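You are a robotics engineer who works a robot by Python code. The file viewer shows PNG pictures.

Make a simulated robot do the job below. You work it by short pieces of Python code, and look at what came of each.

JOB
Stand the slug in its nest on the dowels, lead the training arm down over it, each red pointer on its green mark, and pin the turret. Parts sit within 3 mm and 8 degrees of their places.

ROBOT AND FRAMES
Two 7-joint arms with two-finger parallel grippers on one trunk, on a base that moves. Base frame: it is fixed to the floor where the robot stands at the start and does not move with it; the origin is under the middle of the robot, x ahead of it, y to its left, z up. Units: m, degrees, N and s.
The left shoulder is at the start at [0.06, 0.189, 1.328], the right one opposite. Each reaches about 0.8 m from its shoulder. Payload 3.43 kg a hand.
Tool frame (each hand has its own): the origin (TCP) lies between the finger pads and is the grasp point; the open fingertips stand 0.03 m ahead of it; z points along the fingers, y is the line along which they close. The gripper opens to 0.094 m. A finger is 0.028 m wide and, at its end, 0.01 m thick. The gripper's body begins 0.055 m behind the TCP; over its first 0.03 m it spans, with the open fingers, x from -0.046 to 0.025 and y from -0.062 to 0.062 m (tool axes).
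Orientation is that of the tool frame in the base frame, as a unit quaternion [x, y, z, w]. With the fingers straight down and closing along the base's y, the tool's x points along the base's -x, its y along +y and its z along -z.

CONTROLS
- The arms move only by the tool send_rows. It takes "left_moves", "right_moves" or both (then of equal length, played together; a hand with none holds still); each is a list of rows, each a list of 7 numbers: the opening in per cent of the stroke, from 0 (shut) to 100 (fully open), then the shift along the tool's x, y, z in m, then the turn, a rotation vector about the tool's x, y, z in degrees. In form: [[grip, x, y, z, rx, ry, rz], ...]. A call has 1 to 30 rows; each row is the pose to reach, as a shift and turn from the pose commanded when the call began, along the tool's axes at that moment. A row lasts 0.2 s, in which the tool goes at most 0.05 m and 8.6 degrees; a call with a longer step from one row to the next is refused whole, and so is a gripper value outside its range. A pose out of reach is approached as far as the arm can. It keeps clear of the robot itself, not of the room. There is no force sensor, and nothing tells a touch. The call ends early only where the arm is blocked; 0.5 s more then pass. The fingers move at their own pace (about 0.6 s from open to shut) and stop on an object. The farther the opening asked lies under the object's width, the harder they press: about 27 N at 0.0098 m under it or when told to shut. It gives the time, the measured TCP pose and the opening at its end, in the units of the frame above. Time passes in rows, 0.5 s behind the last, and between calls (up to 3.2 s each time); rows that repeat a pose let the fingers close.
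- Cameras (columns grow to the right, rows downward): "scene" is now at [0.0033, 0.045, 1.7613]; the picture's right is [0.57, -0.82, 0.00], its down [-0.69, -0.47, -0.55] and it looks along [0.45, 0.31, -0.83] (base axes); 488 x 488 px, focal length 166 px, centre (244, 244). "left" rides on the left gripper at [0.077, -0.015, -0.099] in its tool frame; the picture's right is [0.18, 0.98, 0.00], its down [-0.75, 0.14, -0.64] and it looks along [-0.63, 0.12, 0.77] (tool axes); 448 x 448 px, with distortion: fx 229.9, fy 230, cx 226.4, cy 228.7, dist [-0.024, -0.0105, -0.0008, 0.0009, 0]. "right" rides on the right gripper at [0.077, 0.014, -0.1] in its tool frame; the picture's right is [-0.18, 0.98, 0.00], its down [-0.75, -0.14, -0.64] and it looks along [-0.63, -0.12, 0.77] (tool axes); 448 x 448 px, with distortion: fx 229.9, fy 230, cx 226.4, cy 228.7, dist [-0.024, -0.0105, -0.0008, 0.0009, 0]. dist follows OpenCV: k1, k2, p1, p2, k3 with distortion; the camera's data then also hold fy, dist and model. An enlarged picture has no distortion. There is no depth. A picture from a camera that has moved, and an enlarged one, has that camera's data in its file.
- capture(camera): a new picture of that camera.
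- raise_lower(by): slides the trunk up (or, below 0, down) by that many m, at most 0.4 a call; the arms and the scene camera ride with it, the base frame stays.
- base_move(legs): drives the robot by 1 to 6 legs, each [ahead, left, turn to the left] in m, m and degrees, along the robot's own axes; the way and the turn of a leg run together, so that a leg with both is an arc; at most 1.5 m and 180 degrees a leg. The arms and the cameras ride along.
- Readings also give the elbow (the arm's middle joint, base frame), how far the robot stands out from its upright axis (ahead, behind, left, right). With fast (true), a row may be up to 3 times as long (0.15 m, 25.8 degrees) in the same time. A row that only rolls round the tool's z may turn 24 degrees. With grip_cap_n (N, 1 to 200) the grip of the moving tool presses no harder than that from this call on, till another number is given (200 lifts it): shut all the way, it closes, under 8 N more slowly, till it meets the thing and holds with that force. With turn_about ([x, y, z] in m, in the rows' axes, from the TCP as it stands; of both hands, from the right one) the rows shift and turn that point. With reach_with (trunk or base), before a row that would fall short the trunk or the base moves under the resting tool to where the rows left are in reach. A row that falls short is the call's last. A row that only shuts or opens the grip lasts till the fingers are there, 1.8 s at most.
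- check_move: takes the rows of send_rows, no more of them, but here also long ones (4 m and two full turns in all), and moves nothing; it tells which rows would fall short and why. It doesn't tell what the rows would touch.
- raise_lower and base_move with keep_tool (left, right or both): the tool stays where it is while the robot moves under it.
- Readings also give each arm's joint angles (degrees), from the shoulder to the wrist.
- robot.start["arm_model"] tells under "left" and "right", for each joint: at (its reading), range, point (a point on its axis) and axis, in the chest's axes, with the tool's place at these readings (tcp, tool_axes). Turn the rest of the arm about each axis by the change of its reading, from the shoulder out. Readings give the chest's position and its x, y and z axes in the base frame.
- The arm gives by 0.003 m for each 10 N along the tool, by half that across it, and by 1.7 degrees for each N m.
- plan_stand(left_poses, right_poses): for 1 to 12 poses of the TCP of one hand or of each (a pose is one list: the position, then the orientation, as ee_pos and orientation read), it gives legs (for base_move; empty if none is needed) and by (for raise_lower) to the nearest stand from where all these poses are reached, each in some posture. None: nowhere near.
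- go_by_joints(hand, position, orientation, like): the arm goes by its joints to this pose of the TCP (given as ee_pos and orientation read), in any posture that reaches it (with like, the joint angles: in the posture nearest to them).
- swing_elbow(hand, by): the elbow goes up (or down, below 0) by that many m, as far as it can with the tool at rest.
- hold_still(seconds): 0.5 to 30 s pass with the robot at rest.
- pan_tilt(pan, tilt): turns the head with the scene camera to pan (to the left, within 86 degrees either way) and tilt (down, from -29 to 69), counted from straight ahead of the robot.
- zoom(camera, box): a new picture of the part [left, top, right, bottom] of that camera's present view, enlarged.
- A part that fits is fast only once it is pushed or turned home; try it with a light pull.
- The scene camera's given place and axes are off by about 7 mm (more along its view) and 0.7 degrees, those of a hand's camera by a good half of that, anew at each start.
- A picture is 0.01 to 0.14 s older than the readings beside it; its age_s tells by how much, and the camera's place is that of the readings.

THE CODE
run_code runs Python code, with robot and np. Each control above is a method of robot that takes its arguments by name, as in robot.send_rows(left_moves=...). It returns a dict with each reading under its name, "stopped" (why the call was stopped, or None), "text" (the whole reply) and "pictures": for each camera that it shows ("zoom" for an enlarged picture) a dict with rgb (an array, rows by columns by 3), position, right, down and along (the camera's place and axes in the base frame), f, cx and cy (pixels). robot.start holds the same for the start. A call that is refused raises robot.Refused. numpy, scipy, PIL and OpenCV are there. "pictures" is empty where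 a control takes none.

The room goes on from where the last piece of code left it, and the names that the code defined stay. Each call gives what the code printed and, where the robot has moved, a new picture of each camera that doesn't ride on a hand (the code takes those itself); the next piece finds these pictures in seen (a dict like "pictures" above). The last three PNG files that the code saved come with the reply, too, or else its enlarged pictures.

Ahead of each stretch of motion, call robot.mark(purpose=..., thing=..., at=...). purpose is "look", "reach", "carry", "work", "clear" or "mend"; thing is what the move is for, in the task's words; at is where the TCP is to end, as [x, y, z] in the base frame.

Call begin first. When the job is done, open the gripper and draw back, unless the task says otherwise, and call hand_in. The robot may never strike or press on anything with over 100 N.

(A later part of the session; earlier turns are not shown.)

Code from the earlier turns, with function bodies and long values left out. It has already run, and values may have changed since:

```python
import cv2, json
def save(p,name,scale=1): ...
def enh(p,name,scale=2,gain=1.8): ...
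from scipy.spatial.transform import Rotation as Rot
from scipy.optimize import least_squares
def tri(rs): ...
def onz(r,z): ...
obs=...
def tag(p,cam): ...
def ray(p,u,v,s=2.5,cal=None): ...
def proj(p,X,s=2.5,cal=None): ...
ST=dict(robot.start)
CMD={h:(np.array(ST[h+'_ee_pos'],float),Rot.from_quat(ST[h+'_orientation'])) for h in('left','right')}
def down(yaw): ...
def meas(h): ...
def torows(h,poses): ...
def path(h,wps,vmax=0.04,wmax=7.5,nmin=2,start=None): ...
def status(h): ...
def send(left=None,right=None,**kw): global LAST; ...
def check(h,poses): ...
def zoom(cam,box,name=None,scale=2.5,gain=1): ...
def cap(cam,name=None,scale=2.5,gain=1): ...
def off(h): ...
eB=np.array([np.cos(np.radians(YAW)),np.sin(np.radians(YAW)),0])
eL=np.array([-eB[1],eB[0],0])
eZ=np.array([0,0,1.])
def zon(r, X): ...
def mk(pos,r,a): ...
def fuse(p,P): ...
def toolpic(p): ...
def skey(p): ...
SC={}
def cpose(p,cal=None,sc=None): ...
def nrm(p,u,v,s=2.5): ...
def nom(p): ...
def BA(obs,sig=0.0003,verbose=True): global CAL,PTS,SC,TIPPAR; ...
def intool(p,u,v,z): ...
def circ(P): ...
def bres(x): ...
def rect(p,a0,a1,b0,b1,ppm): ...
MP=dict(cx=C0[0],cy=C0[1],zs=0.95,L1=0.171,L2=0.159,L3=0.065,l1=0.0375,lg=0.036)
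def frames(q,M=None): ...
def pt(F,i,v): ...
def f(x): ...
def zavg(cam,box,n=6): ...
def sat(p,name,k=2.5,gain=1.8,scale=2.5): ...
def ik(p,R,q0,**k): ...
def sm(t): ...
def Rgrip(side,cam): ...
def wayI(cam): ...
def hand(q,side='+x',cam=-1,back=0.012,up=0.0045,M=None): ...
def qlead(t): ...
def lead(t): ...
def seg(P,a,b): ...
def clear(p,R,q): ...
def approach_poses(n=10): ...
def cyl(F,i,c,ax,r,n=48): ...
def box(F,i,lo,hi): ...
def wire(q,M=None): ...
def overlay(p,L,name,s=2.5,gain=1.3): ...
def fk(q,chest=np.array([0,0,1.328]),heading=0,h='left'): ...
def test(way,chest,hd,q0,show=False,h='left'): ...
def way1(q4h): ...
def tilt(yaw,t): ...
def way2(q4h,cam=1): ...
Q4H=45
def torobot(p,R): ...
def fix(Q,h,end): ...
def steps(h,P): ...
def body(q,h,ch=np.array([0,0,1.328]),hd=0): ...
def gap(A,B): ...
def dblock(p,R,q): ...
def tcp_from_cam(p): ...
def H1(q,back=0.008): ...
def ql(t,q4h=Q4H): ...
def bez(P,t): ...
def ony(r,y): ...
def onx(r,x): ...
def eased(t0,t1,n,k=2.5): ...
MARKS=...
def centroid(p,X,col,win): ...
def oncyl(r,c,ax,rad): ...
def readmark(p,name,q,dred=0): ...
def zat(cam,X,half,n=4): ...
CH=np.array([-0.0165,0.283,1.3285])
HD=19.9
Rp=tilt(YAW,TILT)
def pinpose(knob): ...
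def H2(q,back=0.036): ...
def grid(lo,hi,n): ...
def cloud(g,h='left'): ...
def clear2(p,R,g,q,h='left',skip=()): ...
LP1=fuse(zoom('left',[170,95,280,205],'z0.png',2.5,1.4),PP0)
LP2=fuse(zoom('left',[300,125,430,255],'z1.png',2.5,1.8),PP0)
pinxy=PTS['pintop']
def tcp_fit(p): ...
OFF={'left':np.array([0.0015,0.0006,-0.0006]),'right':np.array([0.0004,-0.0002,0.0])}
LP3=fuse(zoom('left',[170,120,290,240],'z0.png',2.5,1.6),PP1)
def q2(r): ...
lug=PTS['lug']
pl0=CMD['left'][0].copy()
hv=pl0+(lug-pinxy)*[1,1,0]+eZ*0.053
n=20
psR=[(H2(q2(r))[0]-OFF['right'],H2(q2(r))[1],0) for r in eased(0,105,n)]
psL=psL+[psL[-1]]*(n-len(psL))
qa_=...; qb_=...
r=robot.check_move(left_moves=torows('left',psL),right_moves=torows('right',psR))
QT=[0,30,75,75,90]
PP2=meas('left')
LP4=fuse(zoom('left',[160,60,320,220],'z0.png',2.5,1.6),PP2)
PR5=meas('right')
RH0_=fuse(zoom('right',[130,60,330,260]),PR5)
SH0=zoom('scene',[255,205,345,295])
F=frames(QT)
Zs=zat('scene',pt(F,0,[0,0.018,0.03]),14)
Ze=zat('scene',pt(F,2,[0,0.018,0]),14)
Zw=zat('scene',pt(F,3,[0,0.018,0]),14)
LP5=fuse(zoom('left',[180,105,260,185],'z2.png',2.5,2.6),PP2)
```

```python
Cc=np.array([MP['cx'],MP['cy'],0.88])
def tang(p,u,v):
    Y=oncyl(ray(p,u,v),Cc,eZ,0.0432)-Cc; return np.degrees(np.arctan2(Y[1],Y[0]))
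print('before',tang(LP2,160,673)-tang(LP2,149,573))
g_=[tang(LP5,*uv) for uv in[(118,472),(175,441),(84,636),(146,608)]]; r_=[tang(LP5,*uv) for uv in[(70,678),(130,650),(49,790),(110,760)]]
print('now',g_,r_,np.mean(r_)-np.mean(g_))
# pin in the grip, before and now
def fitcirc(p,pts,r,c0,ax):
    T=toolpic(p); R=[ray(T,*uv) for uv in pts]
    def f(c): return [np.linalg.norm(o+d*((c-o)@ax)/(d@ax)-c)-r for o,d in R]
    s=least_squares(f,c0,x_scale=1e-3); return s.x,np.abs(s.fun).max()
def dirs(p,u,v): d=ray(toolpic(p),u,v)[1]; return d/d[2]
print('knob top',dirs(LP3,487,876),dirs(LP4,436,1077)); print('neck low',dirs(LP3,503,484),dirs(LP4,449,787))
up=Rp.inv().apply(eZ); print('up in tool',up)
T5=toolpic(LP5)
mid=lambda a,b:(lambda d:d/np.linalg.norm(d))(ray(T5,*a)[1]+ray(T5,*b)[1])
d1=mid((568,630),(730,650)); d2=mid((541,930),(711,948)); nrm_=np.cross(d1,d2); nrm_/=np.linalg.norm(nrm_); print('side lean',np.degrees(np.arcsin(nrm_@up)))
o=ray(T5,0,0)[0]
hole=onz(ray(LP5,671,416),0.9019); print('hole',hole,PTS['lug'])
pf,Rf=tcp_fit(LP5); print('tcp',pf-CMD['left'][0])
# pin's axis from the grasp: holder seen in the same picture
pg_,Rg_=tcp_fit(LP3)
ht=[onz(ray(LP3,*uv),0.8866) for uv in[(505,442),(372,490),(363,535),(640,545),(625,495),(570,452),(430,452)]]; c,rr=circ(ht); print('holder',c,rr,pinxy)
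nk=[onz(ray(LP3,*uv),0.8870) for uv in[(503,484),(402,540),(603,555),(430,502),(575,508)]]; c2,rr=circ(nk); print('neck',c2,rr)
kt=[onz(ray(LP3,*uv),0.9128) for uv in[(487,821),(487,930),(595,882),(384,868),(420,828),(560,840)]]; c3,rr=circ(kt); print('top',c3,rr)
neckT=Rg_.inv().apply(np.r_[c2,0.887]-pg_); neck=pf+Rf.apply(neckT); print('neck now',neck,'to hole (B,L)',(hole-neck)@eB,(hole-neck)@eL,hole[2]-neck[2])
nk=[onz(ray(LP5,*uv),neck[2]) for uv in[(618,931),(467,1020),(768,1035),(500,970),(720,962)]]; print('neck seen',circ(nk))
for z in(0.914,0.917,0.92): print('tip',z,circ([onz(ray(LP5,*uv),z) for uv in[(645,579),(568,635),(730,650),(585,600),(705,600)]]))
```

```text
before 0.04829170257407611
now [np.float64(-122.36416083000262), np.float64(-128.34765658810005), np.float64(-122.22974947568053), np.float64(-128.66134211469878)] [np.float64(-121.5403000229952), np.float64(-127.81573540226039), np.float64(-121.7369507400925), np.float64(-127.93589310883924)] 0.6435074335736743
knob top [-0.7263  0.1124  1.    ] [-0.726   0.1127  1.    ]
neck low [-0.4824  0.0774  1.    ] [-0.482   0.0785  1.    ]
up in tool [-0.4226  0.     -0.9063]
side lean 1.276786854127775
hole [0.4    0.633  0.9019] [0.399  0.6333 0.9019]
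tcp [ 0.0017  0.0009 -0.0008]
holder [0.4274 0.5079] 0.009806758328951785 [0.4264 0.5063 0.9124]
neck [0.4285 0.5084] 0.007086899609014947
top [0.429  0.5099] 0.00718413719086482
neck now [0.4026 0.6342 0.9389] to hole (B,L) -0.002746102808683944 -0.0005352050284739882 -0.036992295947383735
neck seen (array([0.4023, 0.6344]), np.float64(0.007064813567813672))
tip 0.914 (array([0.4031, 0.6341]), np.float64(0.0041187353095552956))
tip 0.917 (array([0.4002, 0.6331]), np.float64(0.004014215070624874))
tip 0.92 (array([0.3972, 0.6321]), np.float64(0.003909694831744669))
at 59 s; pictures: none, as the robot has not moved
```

```python
LQ0=fuse(zavg('left',[188,140,262,214],6),PP2); enh(LQ0,'z0.png',2.5,2.4)
LQ1=fuse(zavg('left',[184,165,258,239],6),PP2); enh(LQ1,'z1.png',2.5,2.8)
SQ0=zat('scene',PTS['lug']+eZ*0.01,8,8); enh(SQ0,'z2.png',2.5,2.4)
LQ2=fuse(zavg('left',[192,72,266,146],6),PP2)
print(skey(LQ0)==skey(LP5))
```

```text
True
at 59 s; pictures: z0.png, z1.png, z2.png
```

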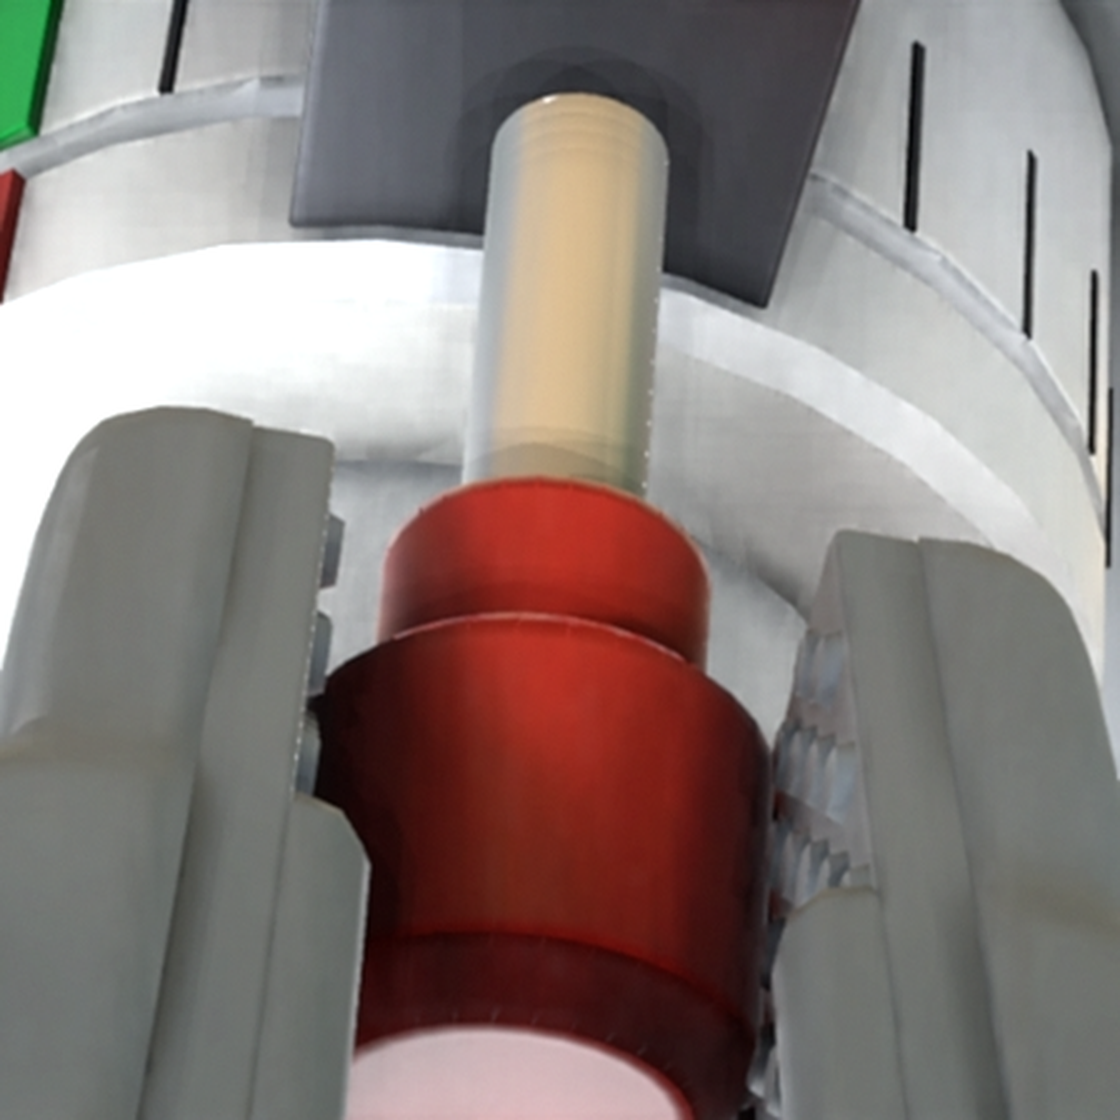

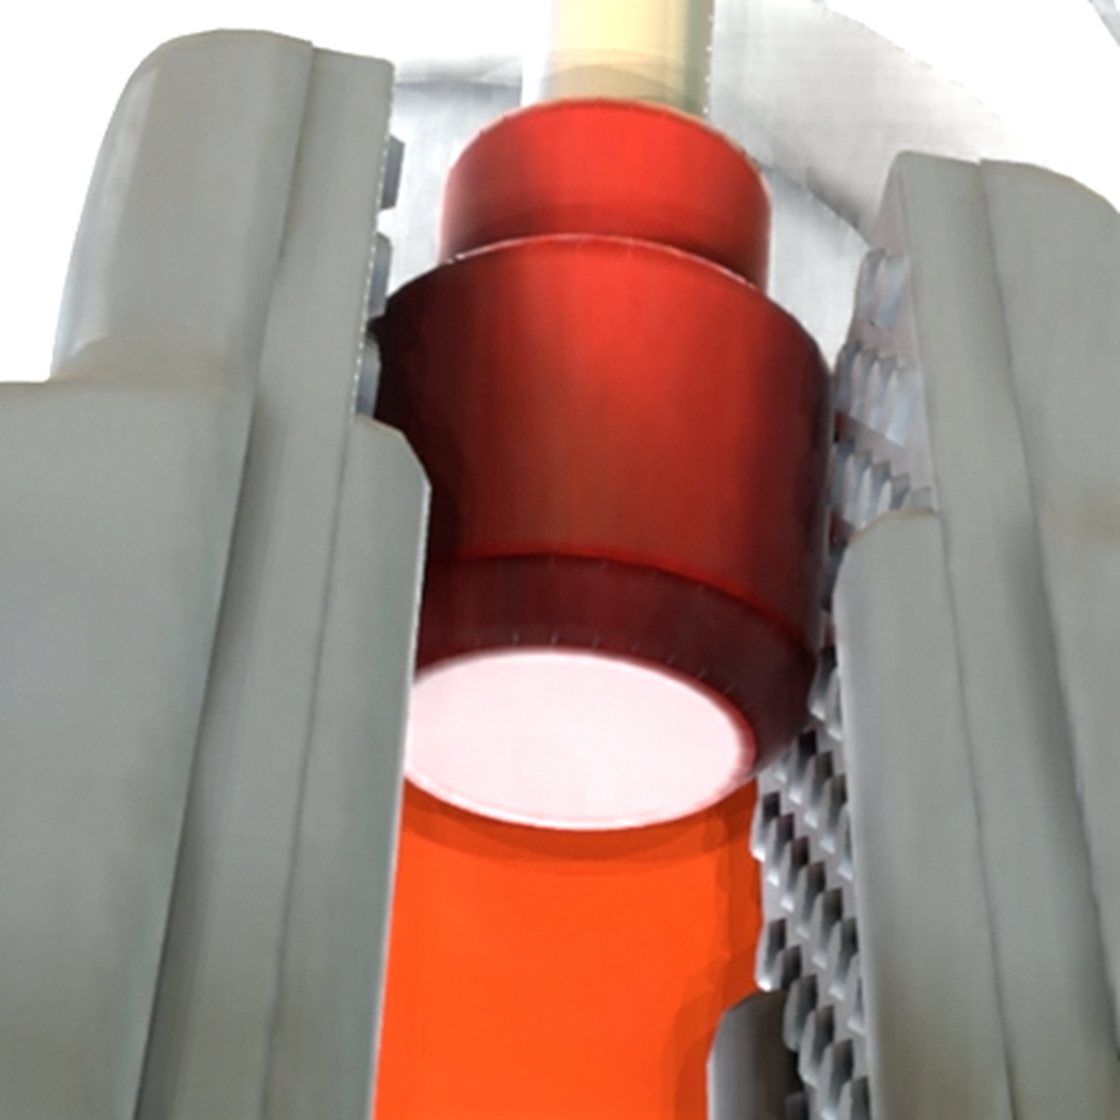

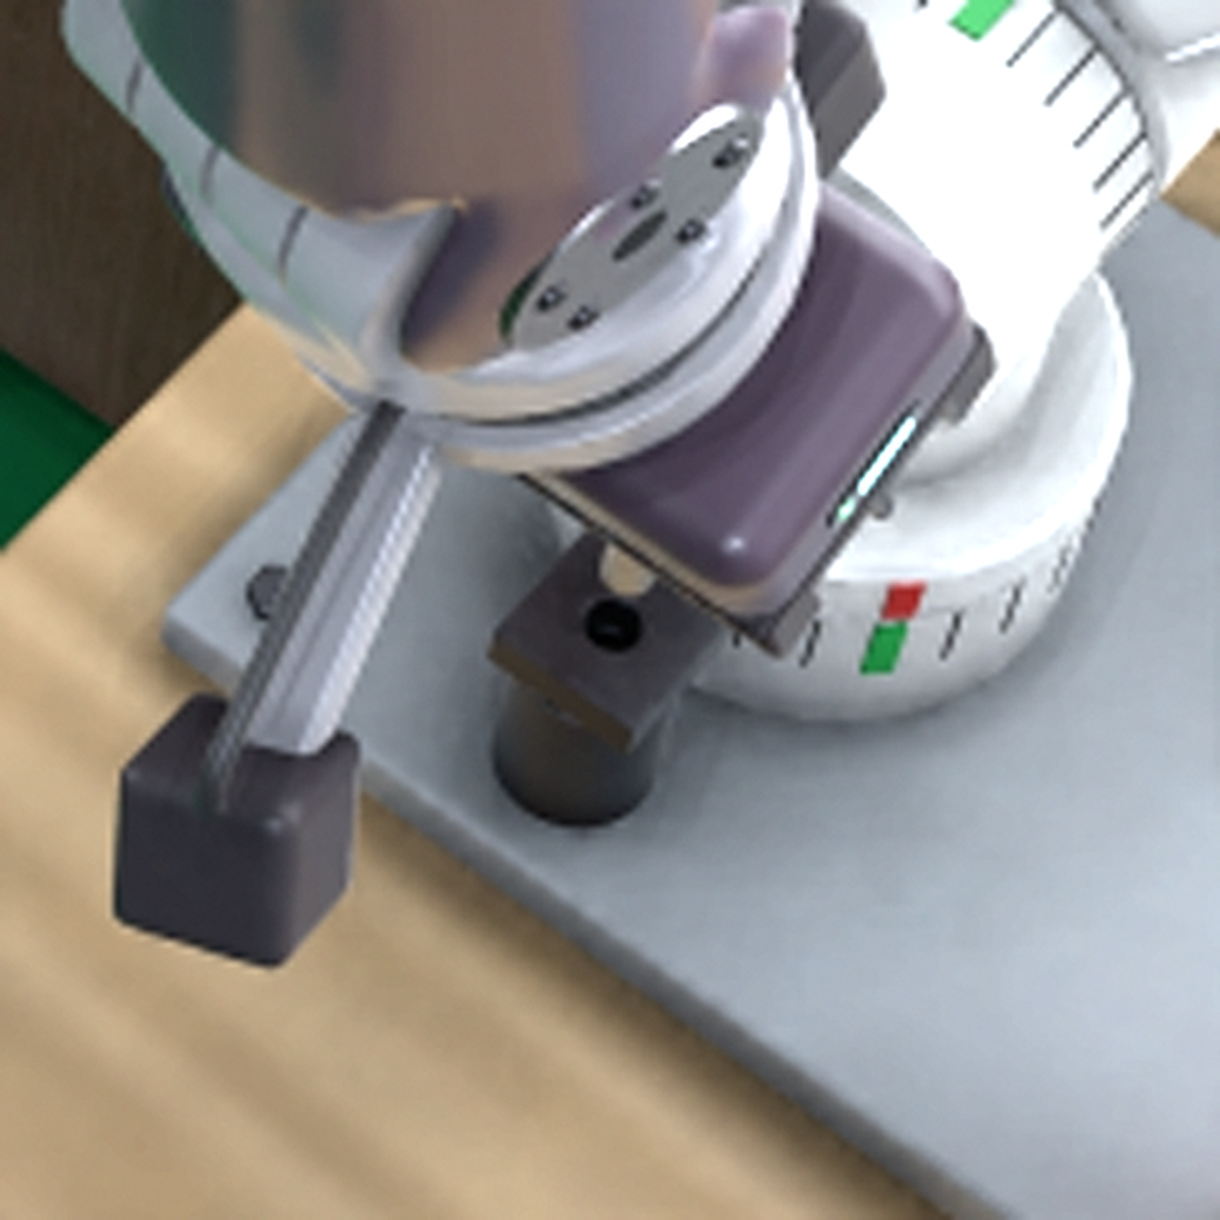

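```python
SC.pop(skey(LP5),None)
obs['lug2']=[(LP5,671,416),(SQ0,613,625)]
def dcirc(r,c,ax,rad):
    o,d=r; X=o+d*((c-o)@ax)/(d@ax); e=X-c; u=e/np.linalg.norm(e); t=np.cross(ax,u); n=np.cross(d,t); n/=np.linalg.norm(n); return (np.linalg.norm(e)-rad)*abs(n@u)
def dline(r,c,ax,rad):
    o,d=r; n=np.cross(d,ax); return abs((c-o)@n)/np.linalg.norm(n)-rad
RR=lambda p,L:[ray(p,*uv) for uv in L]
rest={'top':RR(LP1,[(535,737),(535,862),(438,790),(632,808),(465,750),(600,760),(470,840),(600,848)]),'up':RR(LP1,[(540,683),(440,708),(640,718),(406,760),(671,778)]),'low':RR(LP1,[(560,537),(470,552),(645,567)]),'neck':RR(LP1,[(560,474),(490,502),(630,503)])}
now={'neck':RR(LQ0,[(548,476),(440,497),(660,512),(390,550),(705,570)]),'low':RR(LQ0,[(535,614),(400,635),(680,657),(335,675),(755,725)]),'up':RR(LQ1,[(550,553),(440,563),(680,577),(770,615)]),'top':RR(LQ1,[(545,648),(430,672),(690,680),(753,750),(700,810),(590,829),(450,800)])}
tipr=RR(LQ0,[(578,93),(520,110),(640,117),(494,150),(667,160)]); sil=RR(LQ0,[(484,240),(463,470),(663,260),(649,480)])
hole=onz(ray(LP5,671,416),0.9019)
o,d=ray(SQ0,613,625); shift=hole-onz((o,d),0.9019); tips=[(a+shift,b) for a,b in RR(SQ0,[(599,568),(611,588),(632,597),(652,587)])]
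def f(x,wsc=1):
    rt,rk,rn,rs,hl,hu,ht,Ls=x[:8]; c0=np.r_[x[8:10],0.887]; c=x[10:13]; ax=eZ+x[13]*eB+x[14]*eL; ax/=np.linalg.norm(ax)
    D={'top':(ht,rt),'up':(hu,rk),'low':(hl,rk),'neck':(0,rn)}; r=[]
    for k,(h,rad) in D.items(): r+=[dcirc(a,c0+eZ*h,eZ,rad) for a in rest[k]]+[dcirc(a,c+ax*h,ax,rad) for a in now[k]]
    r+=[dcirc(a,c-ax*Ls,ax,rs) for a in tipr]+[dline(a,c,ax,rs) for a in sil]+[dcirc(a,c-ax*Ls,ax,rs)*0.2*wsc for a in tips]
    r+=list((c-neck)*0.06)+[x[13]*0.002]
    return np.array(r)*1e4
for wsc in(0,1):
    s=least_squares(f,np.r_[.007,.00975,.007,.004,.0085,.0236,.0258,.024,pinxy[:2],neck,0,0],x_scale=1e-3,args=(wsc,)); x=s.x
    ax=eZ+x[13]*eB+x[14]*eL; tip=x[10:13]-ax*x[7]
    print(x[:8],'lean B,L',np.degrees(x[13:15]),'rms',np.sqrt(np.mean(s.fun**2))/10)
    for n,P in(('neck',x[10:13]),('tip',tip)): print(n,P,'to hole B,L,z',np.round([(hole-P)@eB*1e3,(hole-P)@eL*1e3,(hole-P)[2]*1e3],2))
PINX=x.copy()
# socket axis against the lug's hole
sk=RR(LP5,[(484,3),(480,42),(957,5),(952,128)])+RR(LP4,[(397,250),(620,272)])
bot=RR(LP4,[(510,160),(440,183),(580,182),(402,230),(616,240)]); top=RR(LP5,[(700,64),(780,83),(635,70)])
s=least_squares(lambda y:np.array([dline(a,np.r_[y[:2],0.88],eZ,y[2]) for a in sk]+[dcirc(a,np.r_[y[:2],0.8615],eZ,y[2]) for a in bot])*1e4,[0.399,0.633,0.013],x_scale=1e-3)
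print('socket',s.x,'hole-socket B,L',(hole-np.r_[s.x[:2],0])@eB*1e3,(hole-np.r_[s.x[:2],0])@eL*1e3,s.fun)
print('hole r',circ([onz(ray(LP5,*uv),0.9019) for uv in[(670,342),(670,480),(586,410),(757,418)]]),circ([onz(ray(LP5,*uv),0.9019) for uv in[(670,339),(670,492),(580,410),(764,420)]]))
```

```text
[0.0072 0.0099 0.0067 0.004  0.0094 0.0236 0.0261 0.0234] lean B,L [-0.0603  1.0448] rms 0.08413193014223143
neck [0.3995 0.6333 0.9409] to hole B,L,z [  0.37  -0.4  -39.05]
tip [0.3997 0.6329 0.9175] to hole B,L,z [  0.35   0.03 -15.64]
[0.0072 0.0099 0.0067 0.004  0.0094 0.0236 0.0261 0.0234] lean B,L [-0.0724  1.0486] rms 0.08516654366991186
neck [0.3996 0.6334 0.9409] to hole B,L,z [  0.3   -0.41 -39.  ]
tip [0.3997 0.633  0.9175] to hole B,L,z [  0.27   0.02 -15.57]
socket [0.3995 0.6336 0.0129] hole-socket B,L 0.3199010622644405 -0.655314988960622 [ 2.2372  1.3296 -0.6806  0.0787 -0.9747 -0.7788 -0.2883 -2.815   3.2188 -1.0356 -0.2347]
hole r (array([0.3998, 0.633 ]), np.float64(0.004413407613556455)) (array([0.4001, 0.6331]), np.float64(0.004832383242747023))
at 59 s; pictures: none, as the robot has not moved
```

```python
def about(P,c,rv): 
    R=Rot.from_rotvec(rv,degrees=True); return c+R.apply(P[0]-c),R*P[1]
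tipc=tip-(tcp_fit(LP5)[0]-CMD['left'][0])
L0=CMD['left']; R0=CMD['right']
psL=[];psR=[]
for t in eased(0,1,3):
    p,R=about(L0,tipc,eB*1.0*t); psL.append((p+t*(eB*0.0002+eL*0.0006-eZ*0.012),R,0))
    p,R=about(R0,Cc,-eZ*0.85*t); psR.append((p,R,0))
robot.mark(purpose='carry',thing='pin',at=[float(x) for x in L0[0]+OFF['left']-eZ*0.039])
send(left=psL,right=psR)
PP3=meas('left'); LP6=fuse(zavg('left',[180,105,260,185],4),PP3); enh(LP6,'z0.png',2.5,2.6)
LP7=fuse(zavg('left',[170,60,290,180],4),PP3); enh(LP7,'z1.png',2.5,2.2)
```

```text
left pos [0.3906 0.6319 0.9639] err mm [ 1.5  1.6 -0.7] rot err [-0.02 -0.11  0.  ] w 0.0185 j [1.2, 36.2, 60.5, 67.4, -15.6, -9.6, 7.8] elbow [0.2027, 0.5705, 1.4029]
right pos [0.5133 0.4163 0.9885] err mm [1.4 2.1 1.1] rot err [ 0.21  0.35 -0.04] w 0.0255 j [-29.8, 79.6, 33.9, 66.5, 37.6, -89.8, 0.3] elbow [0.2875, 0.346, 1.2596]
t 60.4 stopped None chest [-0.0159, 0.2833, 1.3259]
at 60 s; pictures: scene, z0.png, z1.png
```

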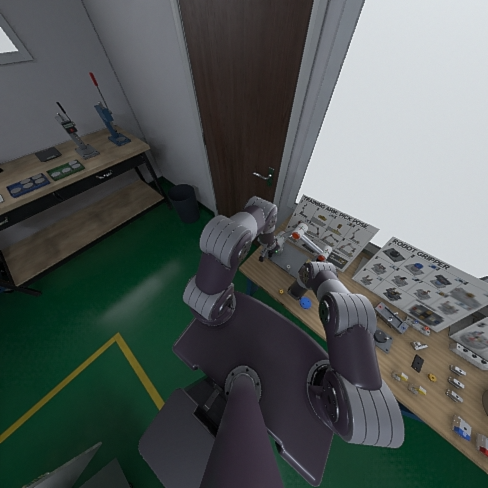

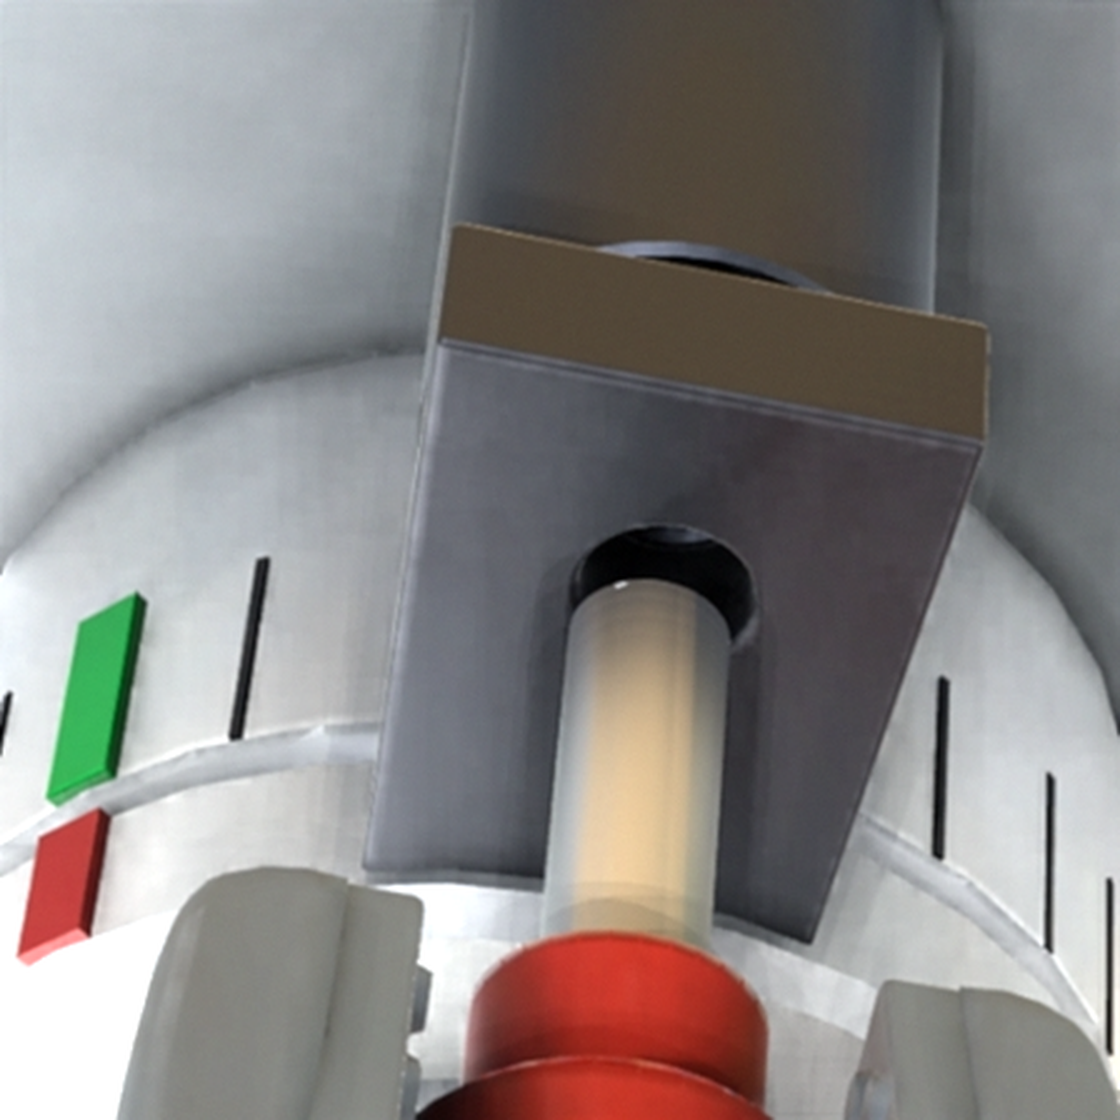

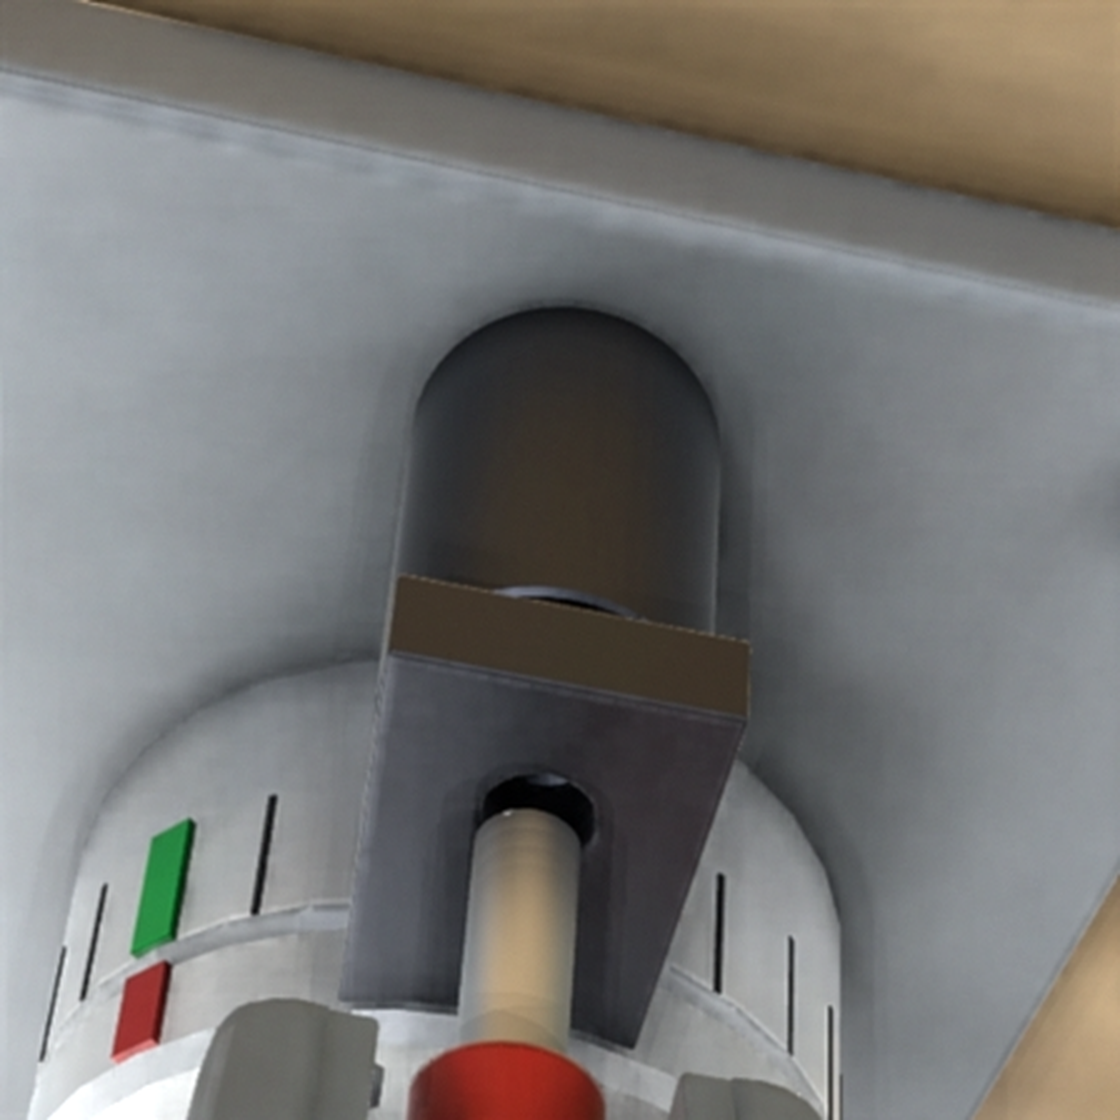

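```python
g_=[tang(LP6,*uv) for uv in[(80,622),(138,592),(47,793),(109,764)]]; r_=[tang(LP6,*uv) for uv in[(39,838),(103,808),(18,953),(84,925)]]
print('turret',np.mean(r_)-np.mean(g_))
p5,R5=tcp_fit(LP5); tipT=R5.inv().apply(tip-p5); axT=R5.inv().apply(ax)
p6,R6=tcp_fit(LP6); tip6=p6+R6.apply(tipT)
sk=RR(LP6,[(466,15),(444,222),(944,40),(935,305)])
bot=RR(LP7,[(562,307),(480,328),(650,330),(420,392),(714,415)])
s=least_squares(lambda y:np.array([dline(a,np.r_[y[:2],0.88],eZ,y[2]) for a in sk]+[dcirc(a,np.r_[y[:2],0.8615],eZ,y[2]) for a in bot])*1e4,[0.399,0.633,0.013],x_scale=1e-3)
for z in(0.9012,0.9019,0.9026):
    c,rr=circ([onz(ray(LP6,*uv),z) for uv in[(665,524),(600,542),(571,590),(730,545),(757,600),(738,640)]]); h6=np.r_[c,z]
    print(z,rr,'hole-socket L',round((h6-np.r_[s.x[:2],0])@eL*1e3,2),'tip to hole B,L,z',np.round([(h6-tip6)@eB*1e3,(h6-tip6)@eL*1e3,(h6-tip6)[2]*1e3],2))
a6=R6.apply(axT); print('lean',np.degrees([a6@eB,a6@eL]))
# depth of the lug from its width, against the earlier picture
w5=np.linalg.norm(onz(ray(LP5,449,151),0.9019)-onz(ray(LP5,980,254),0.9019)); w6=np.linalg.norm(onz(ray(LP6,438,341),0.9019)-onz(ray(LP6,985,442),0.9019)); print(w5,w6,p5[2]-p6[2])
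```

```text
turret -0.1672803139317125
0.9012 0.004672502408068791 hole-socket L 0.34 tip to hole B,L,z [ 1.11  0.75 -4.26]
0.9019 0.004644999315697759 hole-socket L 0.26 tip to hole B,L,z [ 0.41  0.67 -3.56]
0.9026 0.004617496223351477 hole-socket L 0.18 tip to hole B,L,z [-0.3   0.59 -2.86]
lean [-0.0494  0.4002]
0.025801379716257136 0.025753359882538913 0.012001049935361996
at 60 s; pictures: none, as the robot has not moved
```

```python
p0,R0_=CMD['left']; a=p0+eB*0.0003+eL*0.00055
robot.mark(purpose='work',thing='pin',at=[float(x) for x in a+OFF['left']-eZ*0.027])
send(left=[(a-eZ*d,R0_,0) for d in(0.0012,0.004,0.007,0.010,0.013)])
PP4=meas('left'); LP8=fuse(zavg('left',[170,100,290,220],2),PP4); enh(LP8,'z0.png',2.5,2.2)
```

```text
left pos [0.3912 0.6338 0.9513] err mm [ 1.9  2.9 -0.3] rot err [-0.12  0.24 -0.25] w 0.0185 j [1.1, 39.0, 60.4, 65.0, -14.7, -9.7, 7.0] elbow [0.2084, 0.5696, 1.3911]
t 61.8 stopped None chest [-0.0169, 0.2836, 1.3261]
at 62 s; pictures: scene, z0.png
```

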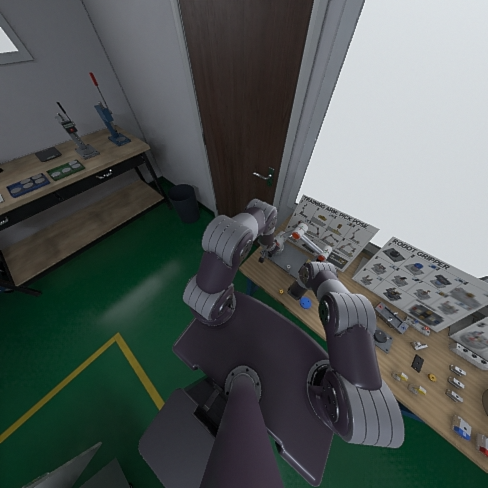

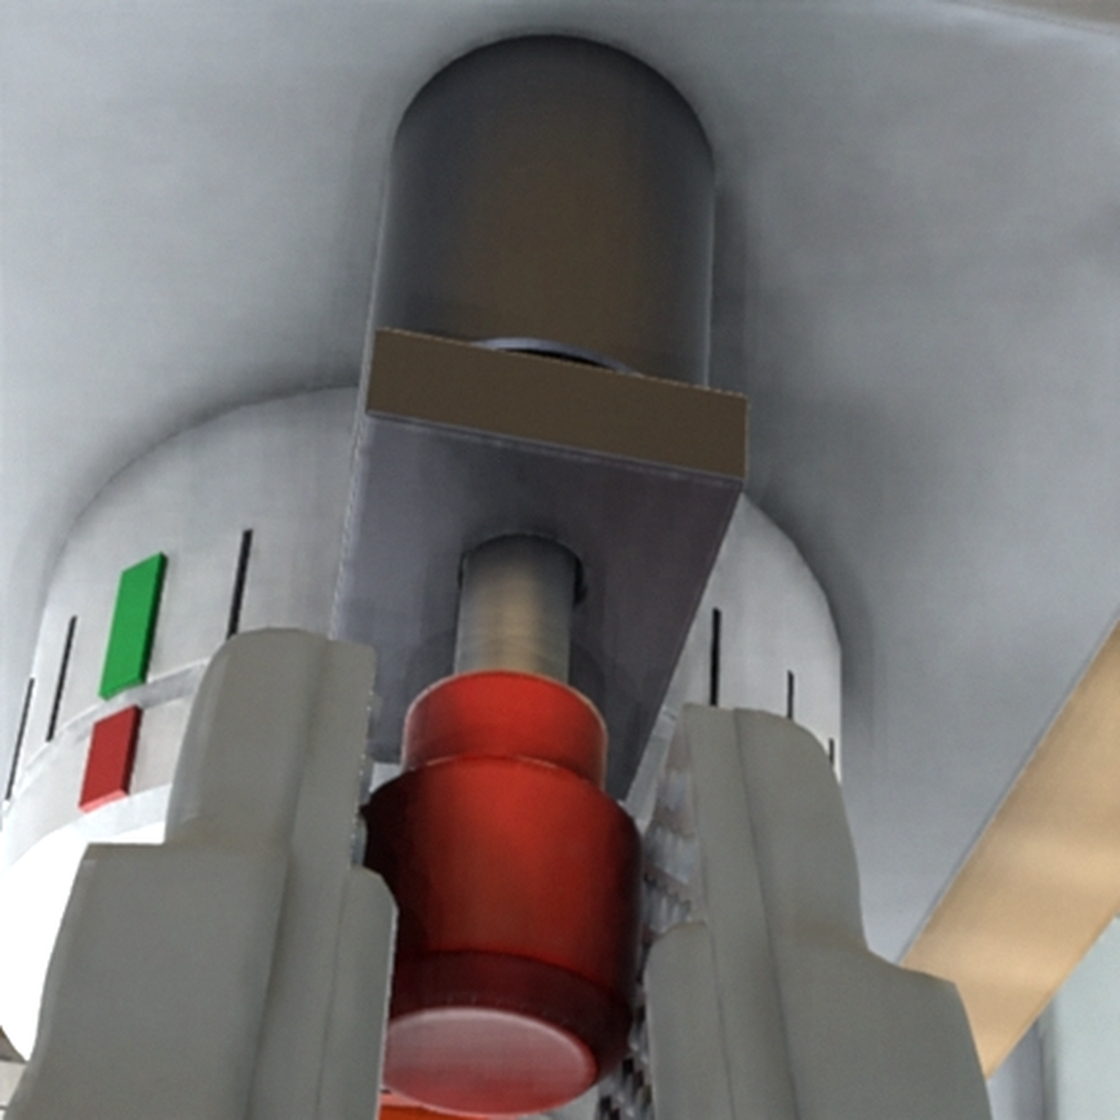

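```python
send(left=[(a-eZ*d,R0_,0) for d in(0.016,0.020,0.024,0.028,0.0305)])
PP5=meas('left'); LP9=fuse(zavg('left',[170,120,290,240],2),PP5); enh(LP9,'z0.png',2.5,2.4)
print(ST['left_ee_pos'][2]-0.9639)
```

```text
left pos [0.39   0.6311 0.9373] err mm [0.7 0.2 3.2] rot err [ 0.12 -0.35  0.03] w 0.0184 j [1.3, 41.8, 60.8, 62.7, -13.8, -11.0, 5.9] elbow [0.2097, 0.5709, 1.3792]
t 63.0 stopped None chest [-0.0184, 0.2828, 1.3258]
-0.026599999999999957
at 63 s; pictures: scene, z0.png
```

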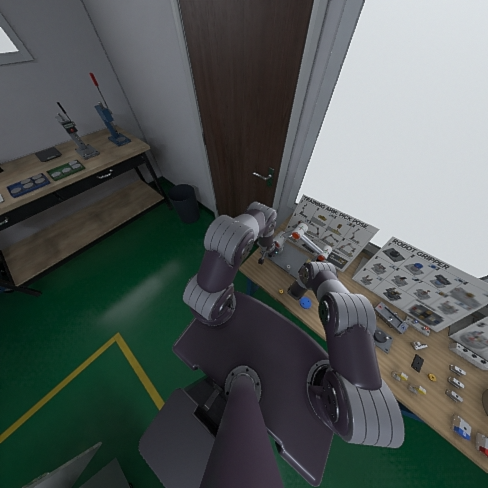

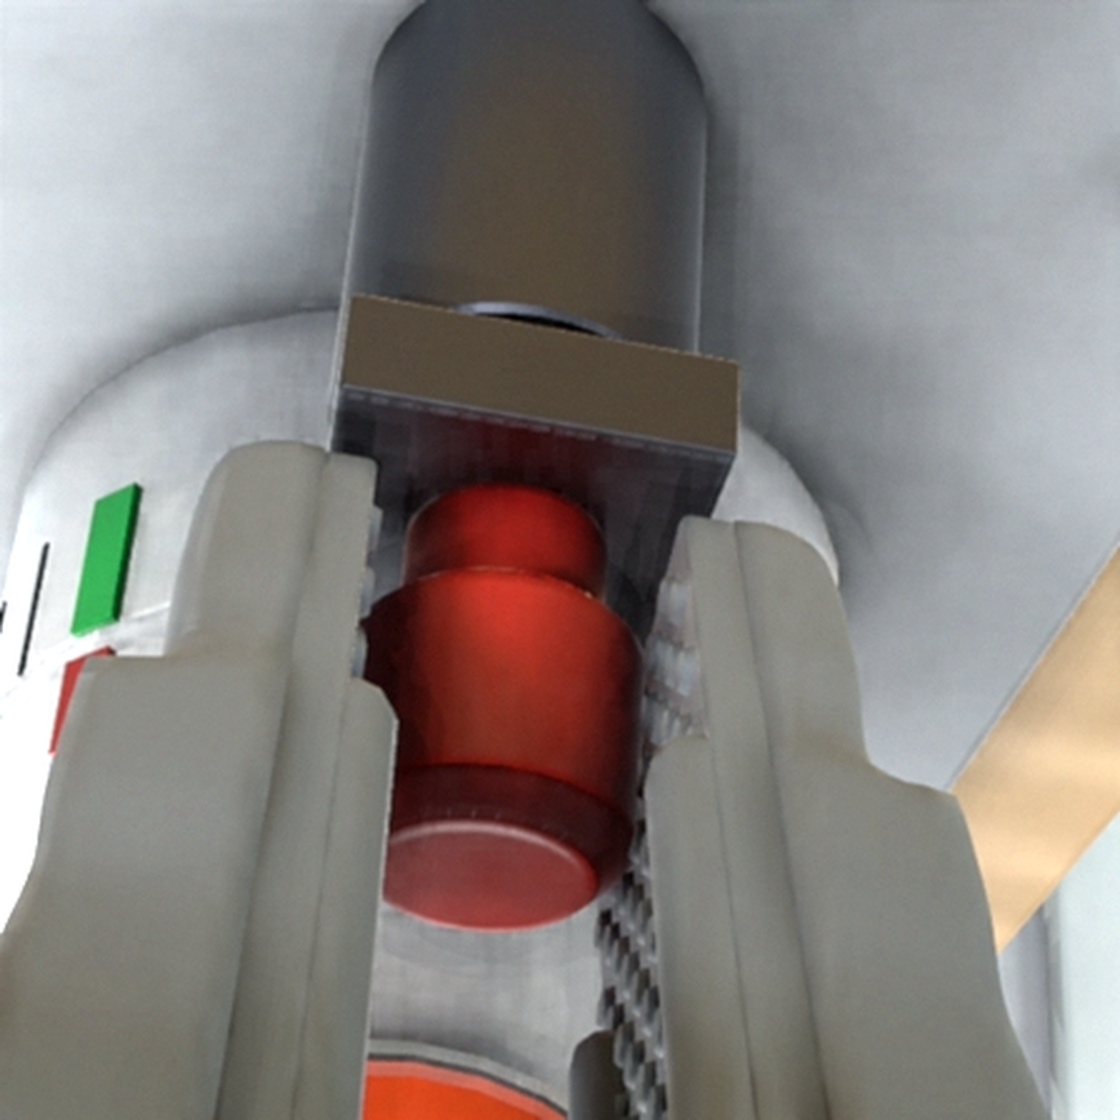

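```python
e1=onz(ray(LP9,341,385),0.9019); e2=onz(ray(LP9,736,452),0.9019); c,rr=circ([onz(ray(LP9,*uv),0.9019) for uv in[(507,484),(407,540),(605,555),(433,502),(578,508)]])
f1=onz(ray(LP5,449,151),0.9019); f2=onz(ray(LP5,980,254),0.9019)
print('collar from lug end',(np.r_[c,0.9019]-(e1+e2)/2)@eB,(np.r_[c,0.9019]-(e1+e2)/2)@eL,'hole from lug end',(hole-(f1+f2)/2)@eB,(hole-(f1+f2)/2)@eL)
def profile(p,name,q):
    i,_,rad,g,r=MARKS[name]; F=frames(q); c=F[i][0]; R0=F[0][1]; an=np.radians(np.arange(-20,20,0.1)); a=np.asarray(p['rgb'],np.float32); out={}
    for col,ls in(('g',np.linspace(g[0]+.002,g[1]-.002,6)),('r',np.linspace(0.0225,0.0255,6) if name=='shoulder' else np.linspace(r[0]+.002,r[1]-.002,6))):
        X=np.array([c+R0.apply(np.c_[rad*np.sin(an),0*an+l,rad*np.cos(an)]) for l in ls]); uv=(proj(p,X,1)-.5).astype(np.float32)
        v=cv2.remap(a,uv[...,0],uv[...,1],cv2.INTER_LINEAR).mean(0); s=v[:,1]-(v[:,0]+v[:,2])/2 if col=='g' else v[:,0]-(v[:,1]+v[:,2])/2
        k=np.where(s>(s.max()+np.median(s[:40]))/2)[0]; out[col]=np.degrees([an[k[0]],an[k[-1]]])
    print(name,out,'red-green',round(out['r'].mean()-out['g'].mean(),2))
def readall():
    global Zs,Ze,Zw
    F=frames(QT); Zs=zat('scene',pt(F,0,[0,0.018,0.03]),14,6); Ze=zat('scene',pt(F,2,[0,0.018,0]),14,6); Zw=zat('scene',pt(F,3,[0,0.018,0]),14,6)
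    for p,n in((Zs,'shoulder'),(Ze,'elbow'),(Zw,'wrist')): profile(p,n,QT)
readall(); enh(Zs,'z0.png',2.5,1.5)
RR1=fuse(zoom('right',[205,205,275,275],'z1.png',2.5,2.0),meas('right'))
```

```text
collar from lug end 0.013732408595210953 -1.202814626247945e-05 hole from lug end 0.013040233842606212 6.482375901159727e-05
shoulder {'g': array([-6.1,  3.3]), 'r': array([-6.2,  3.1])} red-green -0.15
elbow {'g': array([-8.4,  2.7]), 'r': array([-8.7,  2.4])} red-green -0.3
wrist {'g': array([-7.9,  5.9]), 'r': array([-7. ,  6.8])} red-green 0.9
at 63 s; pictures: z0.png, z1.png
```

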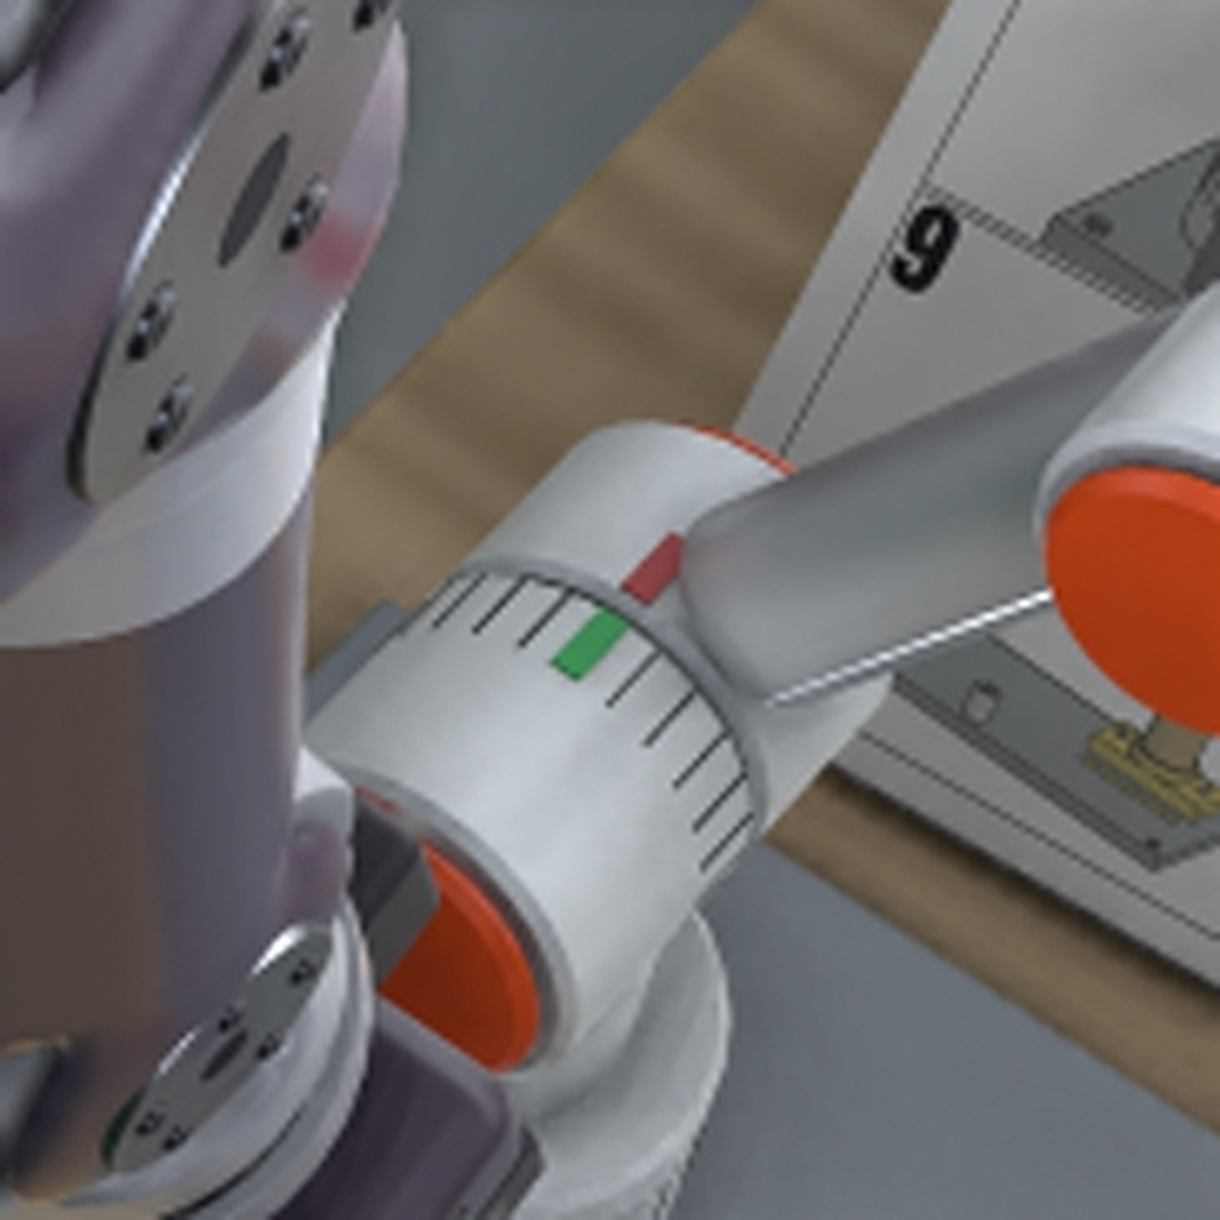

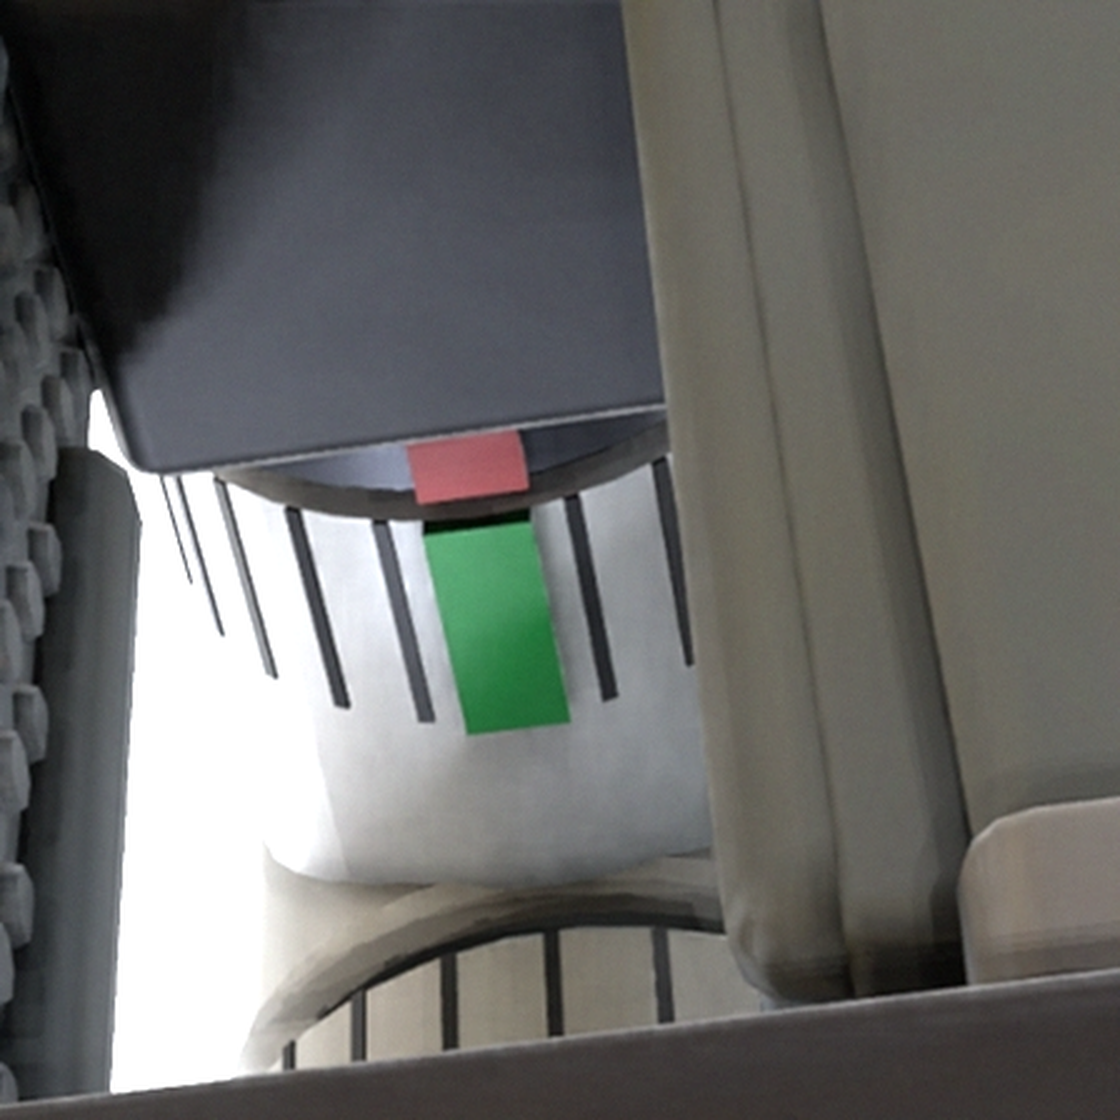

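```python
pl,Rl=CMD['left']; pr_,Rr=CMD['right']; zl=Rl.apply([0,0,1]); zr=Rr.apply([0,0,1])
pl=pl+eZ*0.003
ts=eased(0,1,6)
psL=[(pl,Rl,50)]+[(pl-zl*0.085*t-eB*0.02*t*t,Rl,50+20*t) for t in ts]
psR=[(pr_,Rr,62)]+[(pr_-zr*0.075*t+eZ*0.02*t*t,Rr,62+8*t) for t in ts]
print([clear2(p,R,g,QT,skip=('pin','bench')) for p,R,g in psL],[clear2(p,R,g,QT,'right') for p,R,g in psR])
r=robot.check_move(left_moves=torows('left',psL),right_moves=torows('right',psR)); print(r['text'])
assert 'every row' in r['text']
robot.mark(purpose='clear',thing='pin and training arm',at=[float(x) for x in psL[-1][0]])
send(left=psL[:1],right=psR[:1])
send(left=psL[1:],right=psR[1:])
LF=zoom('left',[140,90,310,260],'z0.png',2.5,1.8)
RF=zoom('right',[110,20,350,260],'z1.png',2.5,1.4)
SF=zoom('scene',[255,210,340,295],'z2.png',2.5,1.4)
readall()
```

```text
[('sh', 0.019), ('sh', 0.019), ('sh', 0.024), ('sh', 0.035), ('sh', 0.049), ('sh', 0.063), ('sh', 0.071)] [('bench', 0.012), ('bench', 0.013), ('bench', 0.014), ('bench', 0.017), ('bench', 0.023), ('bench', 0.029), ('bench', 0.032)]
every row is in reach
left pos [0.3889 0.6327 0.9351] err mm [-0.4  1.8 -2. ] rot err [0.19 0.02 0.05] w 0.0468 j [1.0, 41.6, 61.5, 62.1, -12.0, -10.5, 4.2] elbow [0.2087, 0.5727, 1.3779]
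right pos [0.5112 0.4141 0.9881] err mm [-0.7 -0.1  0.7] rot err [ 0.06  0.17 -0.36] w 0.0587 j [-29.7, 79.5, 34.1, 66.6, 37.5, -90.0, 0.2] elbow [0.2894, 0.3435, 1.2646]
t 64.6 stopped None chest [-0.0183, 0.285, 1.3263]
left pos [0.3363 0.6191 1.0144] err mm [1.2 2.2 0.2] rot err [ 0.12 -0.1  -0.09] w 0.0657 j [2.4, 17.5, 67.3, 83.0, -12.8, -13.3, 3.7] elbow [0.1652, 0.5602, 1.4568]
right pos [0.4391 0.398  1.0075] err mm [ 0.4 -0.2  0.1] rot err [-0.1   0.15 -0.04] w 0.0657 j [-39.4, 71.5, 42.3, 76.9, 47.5, -97.2, 8.0] elbow [0.2441, 0.3672, 1.2776]
t 66.9 stopped None chest [-0.0173, 0.2853, 1.3266]
shoulder {'g': array([-6. ,  3.4]), 'r': array([-6.1,  3.3])} red-green -0.1
elbow {'g': array([-8.2,  2.9]), 'r': array([-8.6,  2.6])} red-green -0.35
wrist {'g': array([-8. ,  5.9]), 'r': array([-7.1,  6.7])} red-green 0.85
at 67 s; pictures: scene, z0.png, z1.png, z2.png
```

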